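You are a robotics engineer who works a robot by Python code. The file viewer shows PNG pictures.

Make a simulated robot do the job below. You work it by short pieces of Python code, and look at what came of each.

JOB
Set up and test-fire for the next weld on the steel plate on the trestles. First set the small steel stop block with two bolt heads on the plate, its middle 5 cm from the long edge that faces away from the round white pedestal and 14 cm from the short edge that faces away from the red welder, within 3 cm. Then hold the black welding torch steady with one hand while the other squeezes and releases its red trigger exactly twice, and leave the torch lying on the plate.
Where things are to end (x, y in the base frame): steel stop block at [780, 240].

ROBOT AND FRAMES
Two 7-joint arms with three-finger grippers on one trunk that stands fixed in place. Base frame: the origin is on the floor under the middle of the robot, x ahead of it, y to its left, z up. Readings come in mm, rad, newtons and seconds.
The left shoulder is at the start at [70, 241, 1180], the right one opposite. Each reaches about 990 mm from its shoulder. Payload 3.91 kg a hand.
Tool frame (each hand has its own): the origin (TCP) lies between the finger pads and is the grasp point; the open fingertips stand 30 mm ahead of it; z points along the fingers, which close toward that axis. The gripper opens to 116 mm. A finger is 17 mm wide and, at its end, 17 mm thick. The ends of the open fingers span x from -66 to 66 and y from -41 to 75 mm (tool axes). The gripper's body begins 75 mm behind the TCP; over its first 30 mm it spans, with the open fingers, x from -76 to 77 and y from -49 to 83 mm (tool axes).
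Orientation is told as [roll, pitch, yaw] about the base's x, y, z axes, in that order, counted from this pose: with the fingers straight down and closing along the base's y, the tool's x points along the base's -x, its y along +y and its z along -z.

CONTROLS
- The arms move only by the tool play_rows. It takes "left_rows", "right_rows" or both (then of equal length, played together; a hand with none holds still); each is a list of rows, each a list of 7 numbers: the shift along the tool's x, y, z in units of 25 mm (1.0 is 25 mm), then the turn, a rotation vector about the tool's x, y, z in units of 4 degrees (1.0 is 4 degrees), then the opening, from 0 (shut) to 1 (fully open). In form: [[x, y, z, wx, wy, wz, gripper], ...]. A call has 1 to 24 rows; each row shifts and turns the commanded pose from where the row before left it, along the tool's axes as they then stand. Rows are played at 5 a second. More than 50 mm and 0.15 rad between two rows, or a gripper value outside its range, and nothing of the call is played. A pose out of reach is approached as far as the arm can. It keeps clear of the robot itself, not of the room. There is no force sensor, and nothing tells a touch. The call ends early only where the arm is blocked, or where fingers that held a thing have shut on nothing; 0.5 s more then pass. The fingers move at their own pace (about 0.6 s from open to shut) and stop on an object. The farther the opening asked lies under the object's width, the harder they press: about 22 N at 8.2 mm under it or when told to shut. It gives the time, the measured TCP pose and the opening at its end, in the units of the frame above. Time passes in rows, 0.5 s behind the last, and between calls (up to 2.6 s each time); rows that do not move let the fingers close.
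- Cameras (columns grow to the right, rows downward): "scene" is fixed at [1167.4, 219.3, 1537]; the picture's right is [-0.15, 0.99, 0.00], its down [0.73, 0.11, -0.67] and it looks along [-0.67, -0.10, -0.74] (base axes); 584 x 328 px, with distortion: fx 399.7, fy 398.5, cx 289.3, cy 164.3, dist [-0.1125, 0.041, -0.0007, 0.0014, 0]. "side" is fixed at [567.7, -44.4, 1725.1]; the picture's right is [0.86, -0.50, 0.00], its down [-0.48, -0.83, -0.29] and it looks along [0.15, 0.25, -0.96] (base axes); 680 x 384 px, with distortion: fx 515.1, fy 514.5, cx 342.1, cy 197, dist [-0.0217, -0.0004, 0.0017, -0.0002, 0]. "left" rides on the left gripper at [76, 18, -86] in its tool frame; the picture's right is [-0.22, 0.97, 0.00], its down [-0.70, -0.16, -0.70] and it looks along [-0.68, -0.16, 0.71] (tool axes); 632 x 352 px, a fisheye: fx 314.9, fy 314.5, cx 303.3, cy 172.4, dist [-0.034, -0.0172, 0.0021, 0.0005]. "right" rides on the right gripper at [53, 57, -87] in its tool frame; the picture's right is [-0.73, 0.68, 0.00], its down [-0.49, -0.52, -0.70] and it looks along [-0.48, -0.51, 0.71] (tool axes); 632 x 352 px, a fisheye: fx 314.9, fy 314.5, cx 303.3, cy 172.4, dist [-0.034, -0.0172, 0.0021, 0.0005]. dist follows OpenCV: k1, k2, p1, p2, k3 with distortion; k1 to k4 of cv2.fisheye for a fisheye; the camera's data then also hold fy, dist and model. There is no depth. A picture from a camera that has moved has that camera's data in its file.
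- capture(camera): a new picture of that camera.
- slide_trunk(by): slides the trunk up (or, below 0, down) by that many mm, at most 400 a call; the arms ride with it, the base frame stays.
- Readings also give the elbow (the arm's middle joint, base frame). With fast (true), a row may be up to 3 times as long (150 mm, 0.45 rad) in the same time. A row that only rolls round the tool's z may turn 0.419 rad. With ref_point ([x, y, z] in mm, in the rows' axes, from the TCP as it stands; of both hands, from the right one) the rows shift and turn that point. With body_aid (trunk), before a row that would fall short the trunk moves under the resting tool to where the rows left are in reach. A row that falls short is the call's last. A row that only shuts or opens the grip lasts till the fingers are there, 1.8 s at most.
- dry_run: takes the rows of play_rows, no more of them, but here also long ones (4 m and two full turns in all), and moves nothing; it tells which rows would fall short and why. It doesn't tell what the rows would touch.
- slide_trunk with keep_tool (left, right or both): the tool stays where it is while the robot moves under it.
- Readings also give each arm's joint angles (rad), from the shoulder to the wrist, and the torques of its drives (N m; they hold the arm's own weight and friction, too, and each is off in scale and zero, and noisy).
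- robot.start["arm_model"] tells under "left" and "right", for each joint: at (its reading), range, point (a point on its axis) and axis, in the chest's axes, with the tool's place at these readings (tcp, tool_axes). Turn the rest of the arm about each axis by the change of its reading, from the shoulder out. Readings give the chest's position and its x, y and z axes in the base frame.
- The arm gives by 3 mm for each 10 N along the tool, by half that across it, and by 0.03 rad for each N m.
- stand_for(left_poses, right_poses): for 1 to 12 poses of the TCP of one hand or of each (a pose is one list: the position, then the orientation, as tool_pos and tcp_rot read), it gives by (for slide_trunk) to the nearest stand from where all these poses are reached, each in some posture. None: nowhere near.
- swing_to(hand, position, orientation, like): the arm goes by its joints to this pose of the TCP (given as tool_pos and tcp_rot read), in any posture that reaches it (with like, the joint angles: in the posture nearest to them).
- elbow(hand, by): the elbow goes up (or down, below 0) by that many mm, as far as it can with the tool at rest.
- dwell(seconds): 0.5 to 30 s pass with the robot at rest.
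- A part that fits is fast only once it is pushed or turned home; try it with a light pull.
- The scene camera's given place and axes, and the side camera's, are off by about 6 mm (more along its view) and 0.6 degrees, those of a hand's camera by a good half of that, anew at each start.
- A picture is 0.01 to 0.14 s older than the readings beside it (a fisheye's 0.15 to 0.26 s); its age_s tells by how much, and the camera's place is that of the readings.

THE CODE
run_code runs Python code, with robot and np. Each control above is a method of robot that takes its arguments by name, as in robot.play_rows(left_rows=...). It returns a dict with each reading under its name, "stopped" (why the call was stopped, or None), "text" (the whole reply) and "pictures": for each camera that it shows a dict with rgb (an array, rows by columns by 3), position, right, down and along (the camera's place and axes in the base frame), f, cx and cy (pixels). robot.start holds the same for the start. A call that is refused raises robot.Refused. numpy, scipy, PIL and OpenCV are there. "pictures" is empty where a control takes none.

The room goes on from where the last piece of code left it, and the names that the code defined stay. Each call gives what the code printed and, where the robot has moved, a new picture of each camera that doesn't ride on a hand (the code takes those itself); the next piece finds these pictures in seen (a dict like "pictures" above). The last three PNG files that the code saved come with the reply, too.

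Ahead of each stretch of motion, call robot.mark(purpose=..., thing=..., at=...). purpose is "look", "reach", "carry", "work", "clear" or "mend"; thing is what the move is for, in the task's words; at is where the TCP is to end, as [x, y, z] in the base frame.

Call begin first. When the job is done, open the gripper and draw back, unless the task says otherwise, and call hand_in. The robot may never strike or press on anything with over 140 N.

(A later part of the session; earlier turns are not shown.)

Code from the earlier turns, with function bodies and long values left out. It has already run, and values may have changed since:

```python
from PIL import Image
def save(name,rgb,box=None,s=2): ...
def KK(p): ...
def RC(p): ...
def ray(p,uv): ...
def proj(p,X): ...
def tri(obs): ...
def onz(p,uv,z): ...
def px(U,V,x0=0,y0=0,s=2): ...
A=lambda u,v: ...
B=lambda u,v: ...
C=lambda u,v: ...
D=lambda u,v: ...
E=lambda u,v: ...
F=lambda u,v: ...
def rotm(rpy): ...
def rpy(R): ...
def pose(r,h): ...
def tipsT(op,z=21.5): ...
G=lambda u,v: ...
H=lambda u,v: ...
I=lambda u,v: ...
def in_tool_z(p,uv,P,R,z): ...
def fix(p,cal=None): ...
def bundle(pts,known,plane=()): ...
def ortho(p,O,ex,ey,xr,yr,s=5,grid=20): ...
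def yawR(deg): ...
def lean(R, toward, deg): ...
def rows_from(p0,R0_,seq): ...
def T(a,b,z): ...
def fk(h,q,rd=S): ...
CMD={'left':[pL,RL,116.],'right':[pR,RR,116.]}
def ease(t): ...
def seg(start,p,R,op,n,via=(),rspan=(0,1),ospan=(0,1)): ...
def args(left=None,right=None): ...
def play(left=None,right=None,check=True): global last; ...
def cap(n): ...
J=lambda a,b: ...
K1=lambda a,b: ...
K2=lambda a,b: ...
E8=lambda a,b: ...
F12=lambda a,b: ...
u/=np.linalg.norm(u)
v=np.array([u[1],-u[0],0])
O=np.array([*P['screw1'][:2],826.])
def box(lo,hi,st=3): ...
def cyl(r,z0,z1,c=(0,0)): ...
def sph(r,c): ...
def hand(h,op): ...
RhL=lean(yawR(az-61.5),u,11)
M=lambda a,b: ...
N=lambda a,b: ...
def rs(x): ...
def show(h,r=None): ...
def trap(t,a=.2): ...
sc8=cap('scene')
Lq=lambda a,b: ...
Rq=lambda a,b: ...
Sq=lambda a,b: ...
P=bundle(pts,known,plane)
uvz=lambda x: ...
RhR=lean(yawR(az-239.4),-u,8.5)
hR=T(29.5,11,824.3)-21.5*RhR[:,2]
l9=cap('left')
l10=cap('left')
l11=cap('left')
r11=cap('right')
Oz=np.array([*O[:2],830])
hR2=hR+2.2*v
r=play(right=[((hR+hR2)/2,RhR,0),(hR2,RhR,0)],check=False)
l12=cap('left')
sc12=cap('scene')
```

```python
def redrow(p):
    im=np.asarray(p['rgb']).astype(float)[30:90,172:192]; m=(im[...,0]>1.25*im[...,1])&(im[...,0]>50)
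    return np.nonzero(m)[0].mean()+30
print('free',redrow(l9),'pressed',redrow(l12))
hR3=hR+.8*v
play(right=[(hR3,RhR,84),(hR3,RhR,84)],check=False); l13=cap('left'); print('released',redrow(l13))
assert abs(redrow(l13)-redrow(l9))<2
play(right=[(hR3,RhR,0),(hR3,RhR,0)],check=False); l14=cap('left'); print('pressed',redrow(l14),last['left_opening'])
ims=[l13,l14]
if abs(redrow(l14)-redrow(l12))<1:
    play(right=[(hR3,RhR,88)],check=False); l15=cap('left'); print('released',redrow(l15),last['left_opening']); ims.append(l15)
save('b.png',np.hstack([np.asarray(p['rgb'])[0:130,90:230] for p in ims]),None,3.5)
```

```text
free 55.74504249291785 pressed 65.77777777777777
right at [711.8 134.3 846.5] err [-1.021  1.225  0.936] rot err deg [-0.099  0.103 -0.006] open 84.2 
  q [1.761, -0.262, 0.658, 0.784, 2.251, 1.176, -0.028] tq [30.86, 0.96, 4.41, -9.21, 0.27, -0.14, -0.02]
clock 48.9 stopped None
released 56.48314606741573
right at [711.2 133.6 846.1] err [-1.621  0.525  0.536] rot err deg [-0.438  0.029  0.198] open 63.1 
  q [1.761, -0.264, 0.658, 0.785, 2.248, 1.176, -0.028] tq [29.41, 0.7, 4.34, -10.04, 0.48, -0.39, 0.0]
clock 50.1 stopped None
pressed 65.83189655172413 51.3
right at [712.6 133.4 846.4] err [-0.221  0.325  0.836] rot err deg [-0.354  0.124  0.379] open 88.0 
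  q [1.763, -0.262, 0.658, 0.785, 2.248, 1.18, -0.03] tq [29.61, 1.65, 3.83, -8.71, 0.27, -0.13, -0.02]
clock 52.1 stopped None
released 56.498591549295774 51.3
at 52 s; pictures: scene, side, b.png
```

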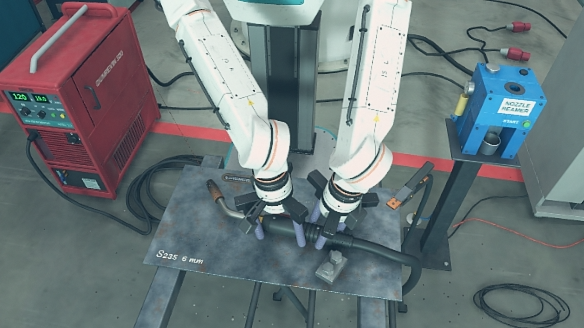

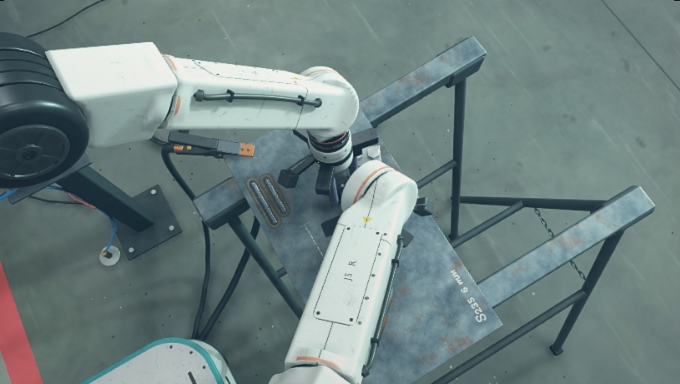

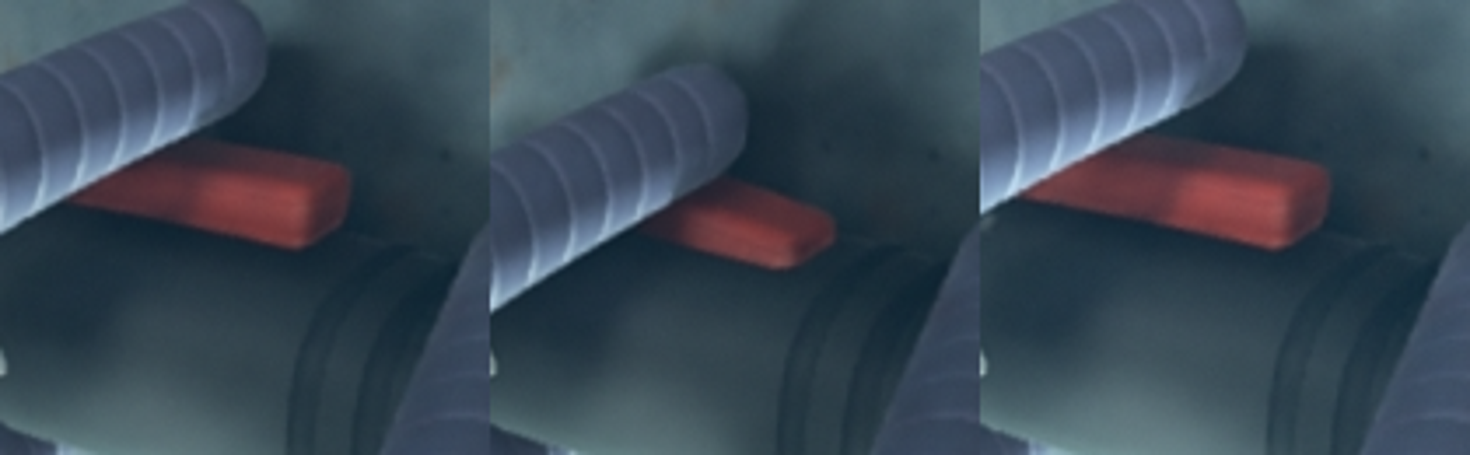

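```python
endR=np.array([660,20,1010.])
robot.mark(purpose='clear',thing='red trigger of the welding torch',at=list(map(float,endR)))
play(right=seg(CMD['right'],endR,RhR,116,11,via=[hR3-75*RhR[:,2],hR3-120*RhR[:,2]],ospan=(.5,1)))
h0=CMD['left'][0]; endL=np.array([680,300,1010.])
robot.mark(purpose='clear',thing='black welding torch',at=list(map(float,endL)))
play(left=[(h0,RhL,72)],check=False)
play(left=seg(CMD['left'],endL,RhL,116,11,via=[h0-75*RhL[:,2]-2*v,h0-120*RhL[:,2]],ospan=(.5,1)),check=False)
scf=cap('scene'); sdf=cap('side'); lf=cap('left')
save('a.png',scf['rgb'],(130,150,450,320),5); save('b.png',lf['rgb']); save('c.png',sdf['rgb'],(300,110,420,220),10)
```

```text
right at [ 658.    21.4 1010. ] err [-2.   1.4  0. ] rot err deg [-0.088 -0.078  0.105] open 113.6 
  q [2.244, 0.068, 0.693, 1.396, 2.29, 1.145, 0.014] tq [26.23, 2.87, 5.54, -9.44, 0.23, -0.05, -0.04]
clock 55.2 stopped None
left at [708.2 220.4 846.2] err [-0.74  -0.027  1.095] rot err deg [ 0.083  0.14  -0.244] open 72.1 
  q [2.054, 0.101, 0.079, 1.274, 0.349, -0.956, 0.478] tq [27.93, -2.42, 4.83, -6.15, 0.29, -0.52, -0.03]
clock 56.0 stopped None
left at [ 677.4  300.  1009.2] err [-2.6  0.  -0.8] rot err deg [ 0.055 -0.295 -0.057] open 115.8 
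  q [2.4, 0.222, 0.0, 1.419, 0.354, -1.196, 0.511] tq [24.38, -5.98, 4.89, -6.07, 0.29, -0.37, 0.1]
clock 59.2 stopped None
at 59 s; pictures: scene, side, a.png, b.png, c.png
```

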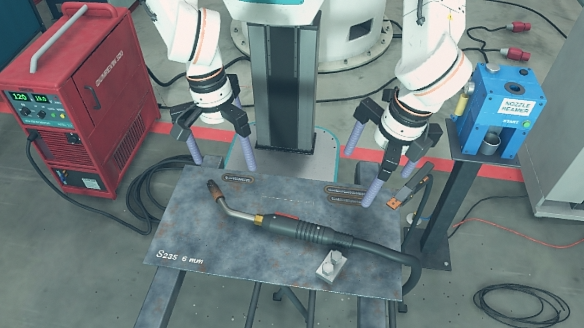

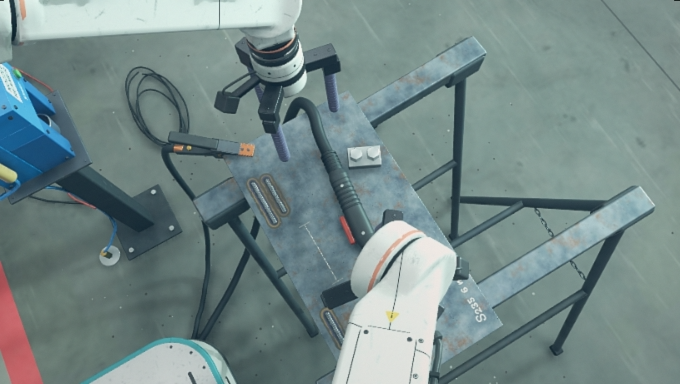

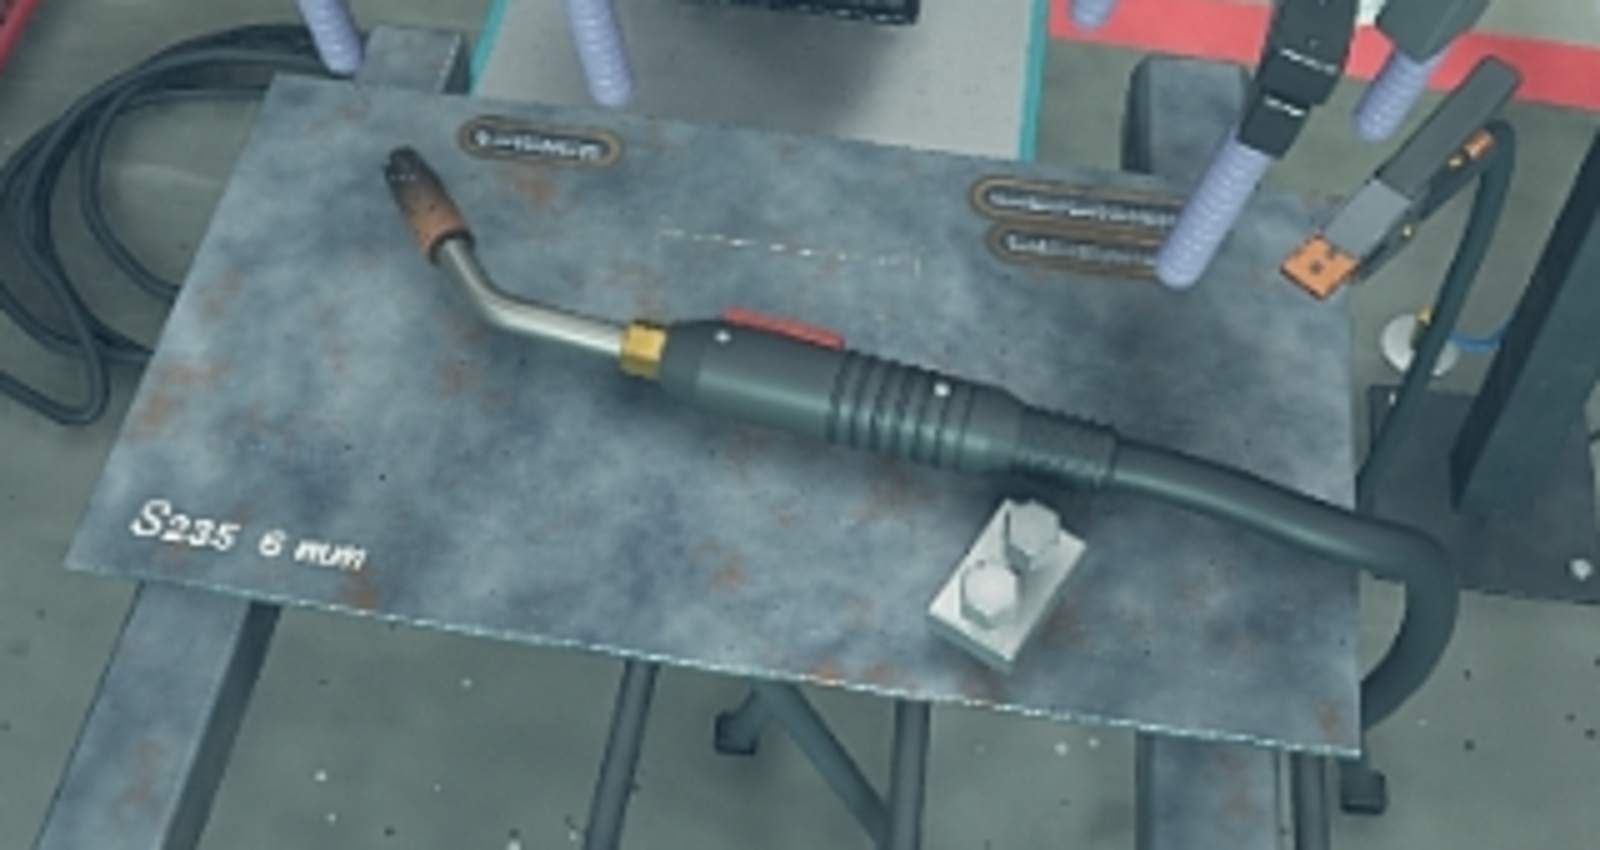

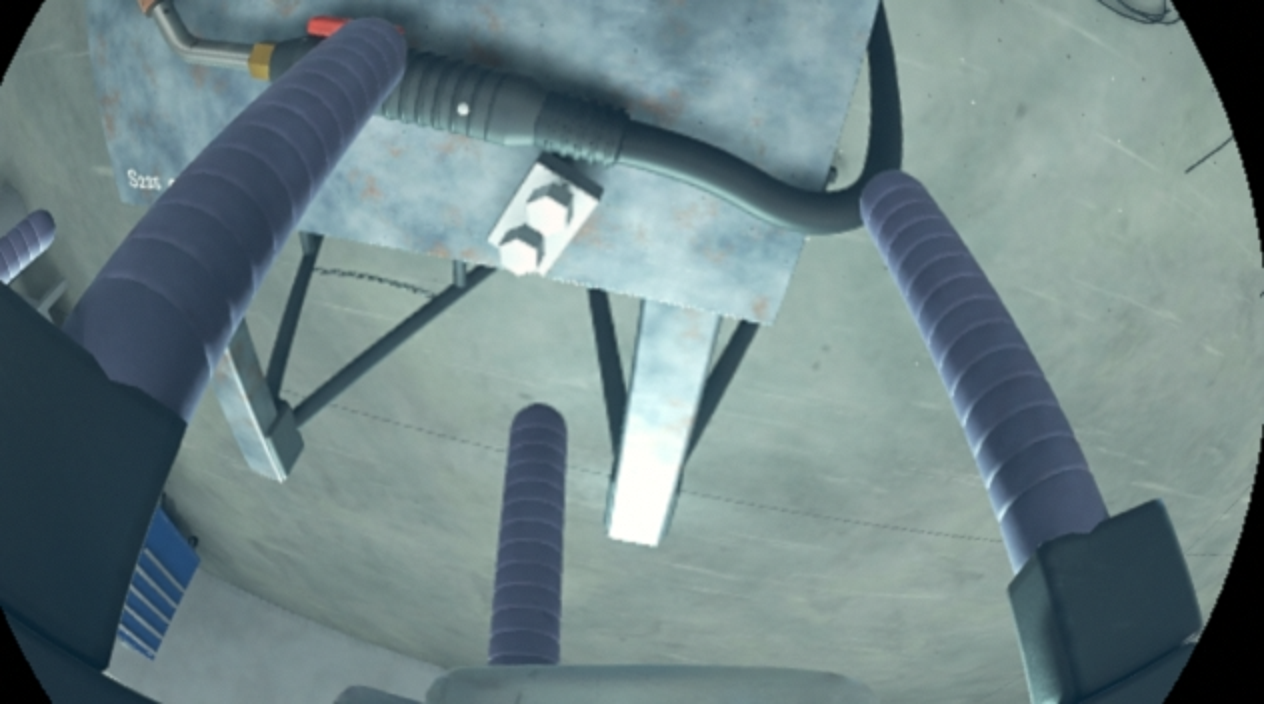

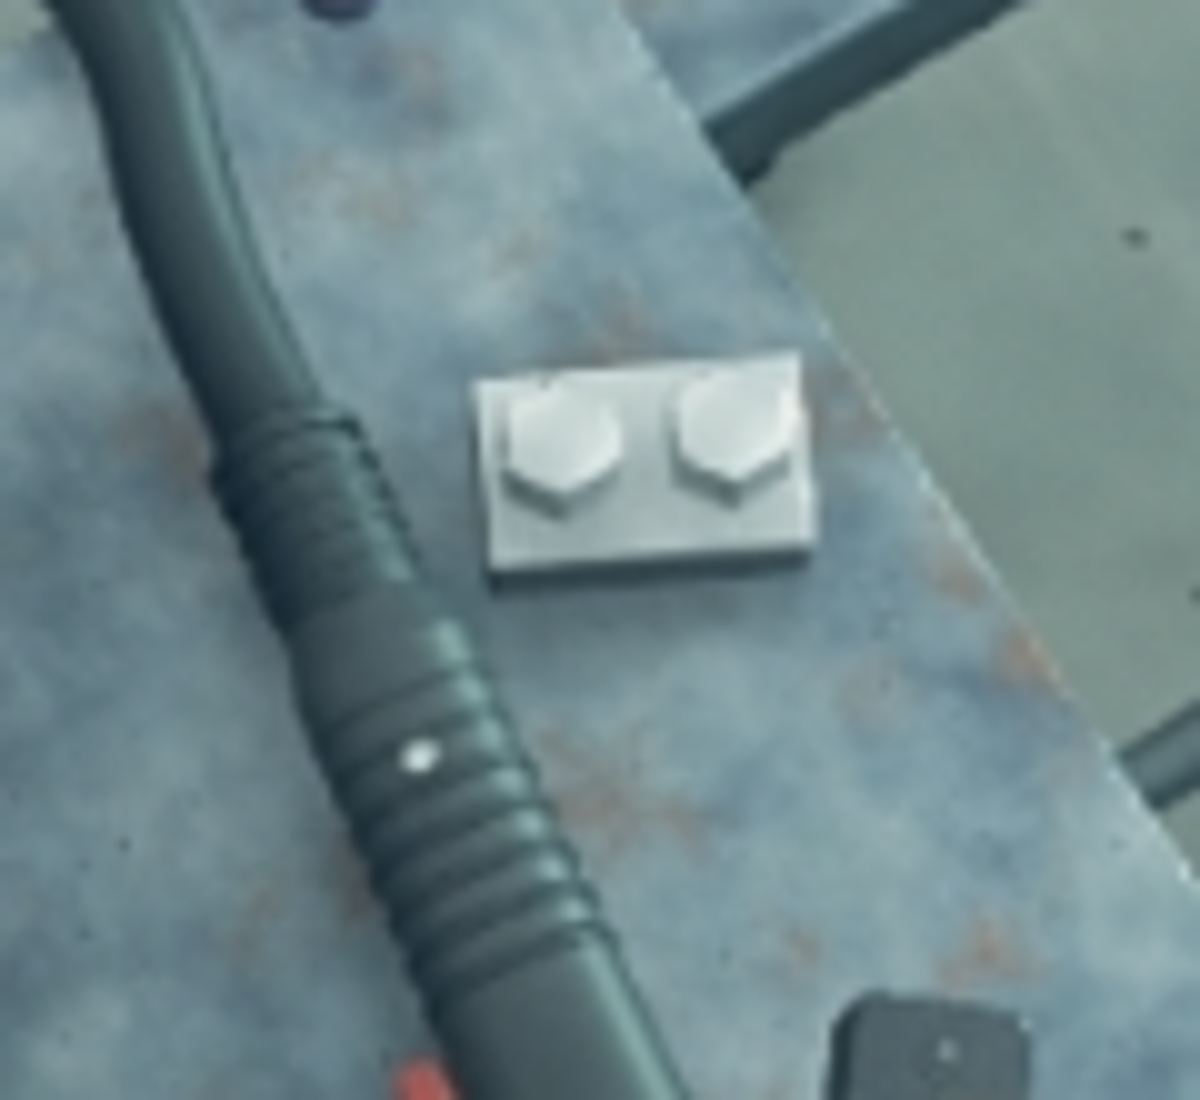

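```python
a=lambda x,y:(fix(scf),px(x,y,130,150,5)); c=lambda x,y:(fix(sdf),px(x,y,300,110,10))
m=(tri([a(1086,545),c(474,383)])[0]+tri([a(929,609),c(815,540)])[0])/2
print('block',m,'from edges',P['cornerFL'][:2]-m[:2])
print('torch shift',tri([a(941,390),c(419,756)])[0]-P['screw2'])
```

```text
block [781.093 242.473 822.687] from edges [ 48.305 141.337]
torch shift [-1.508  3.222  0.486]
at 59 s; pictures: none, as the robot has not moved
```

Request:
hand_in()

```text
Handed in.
```

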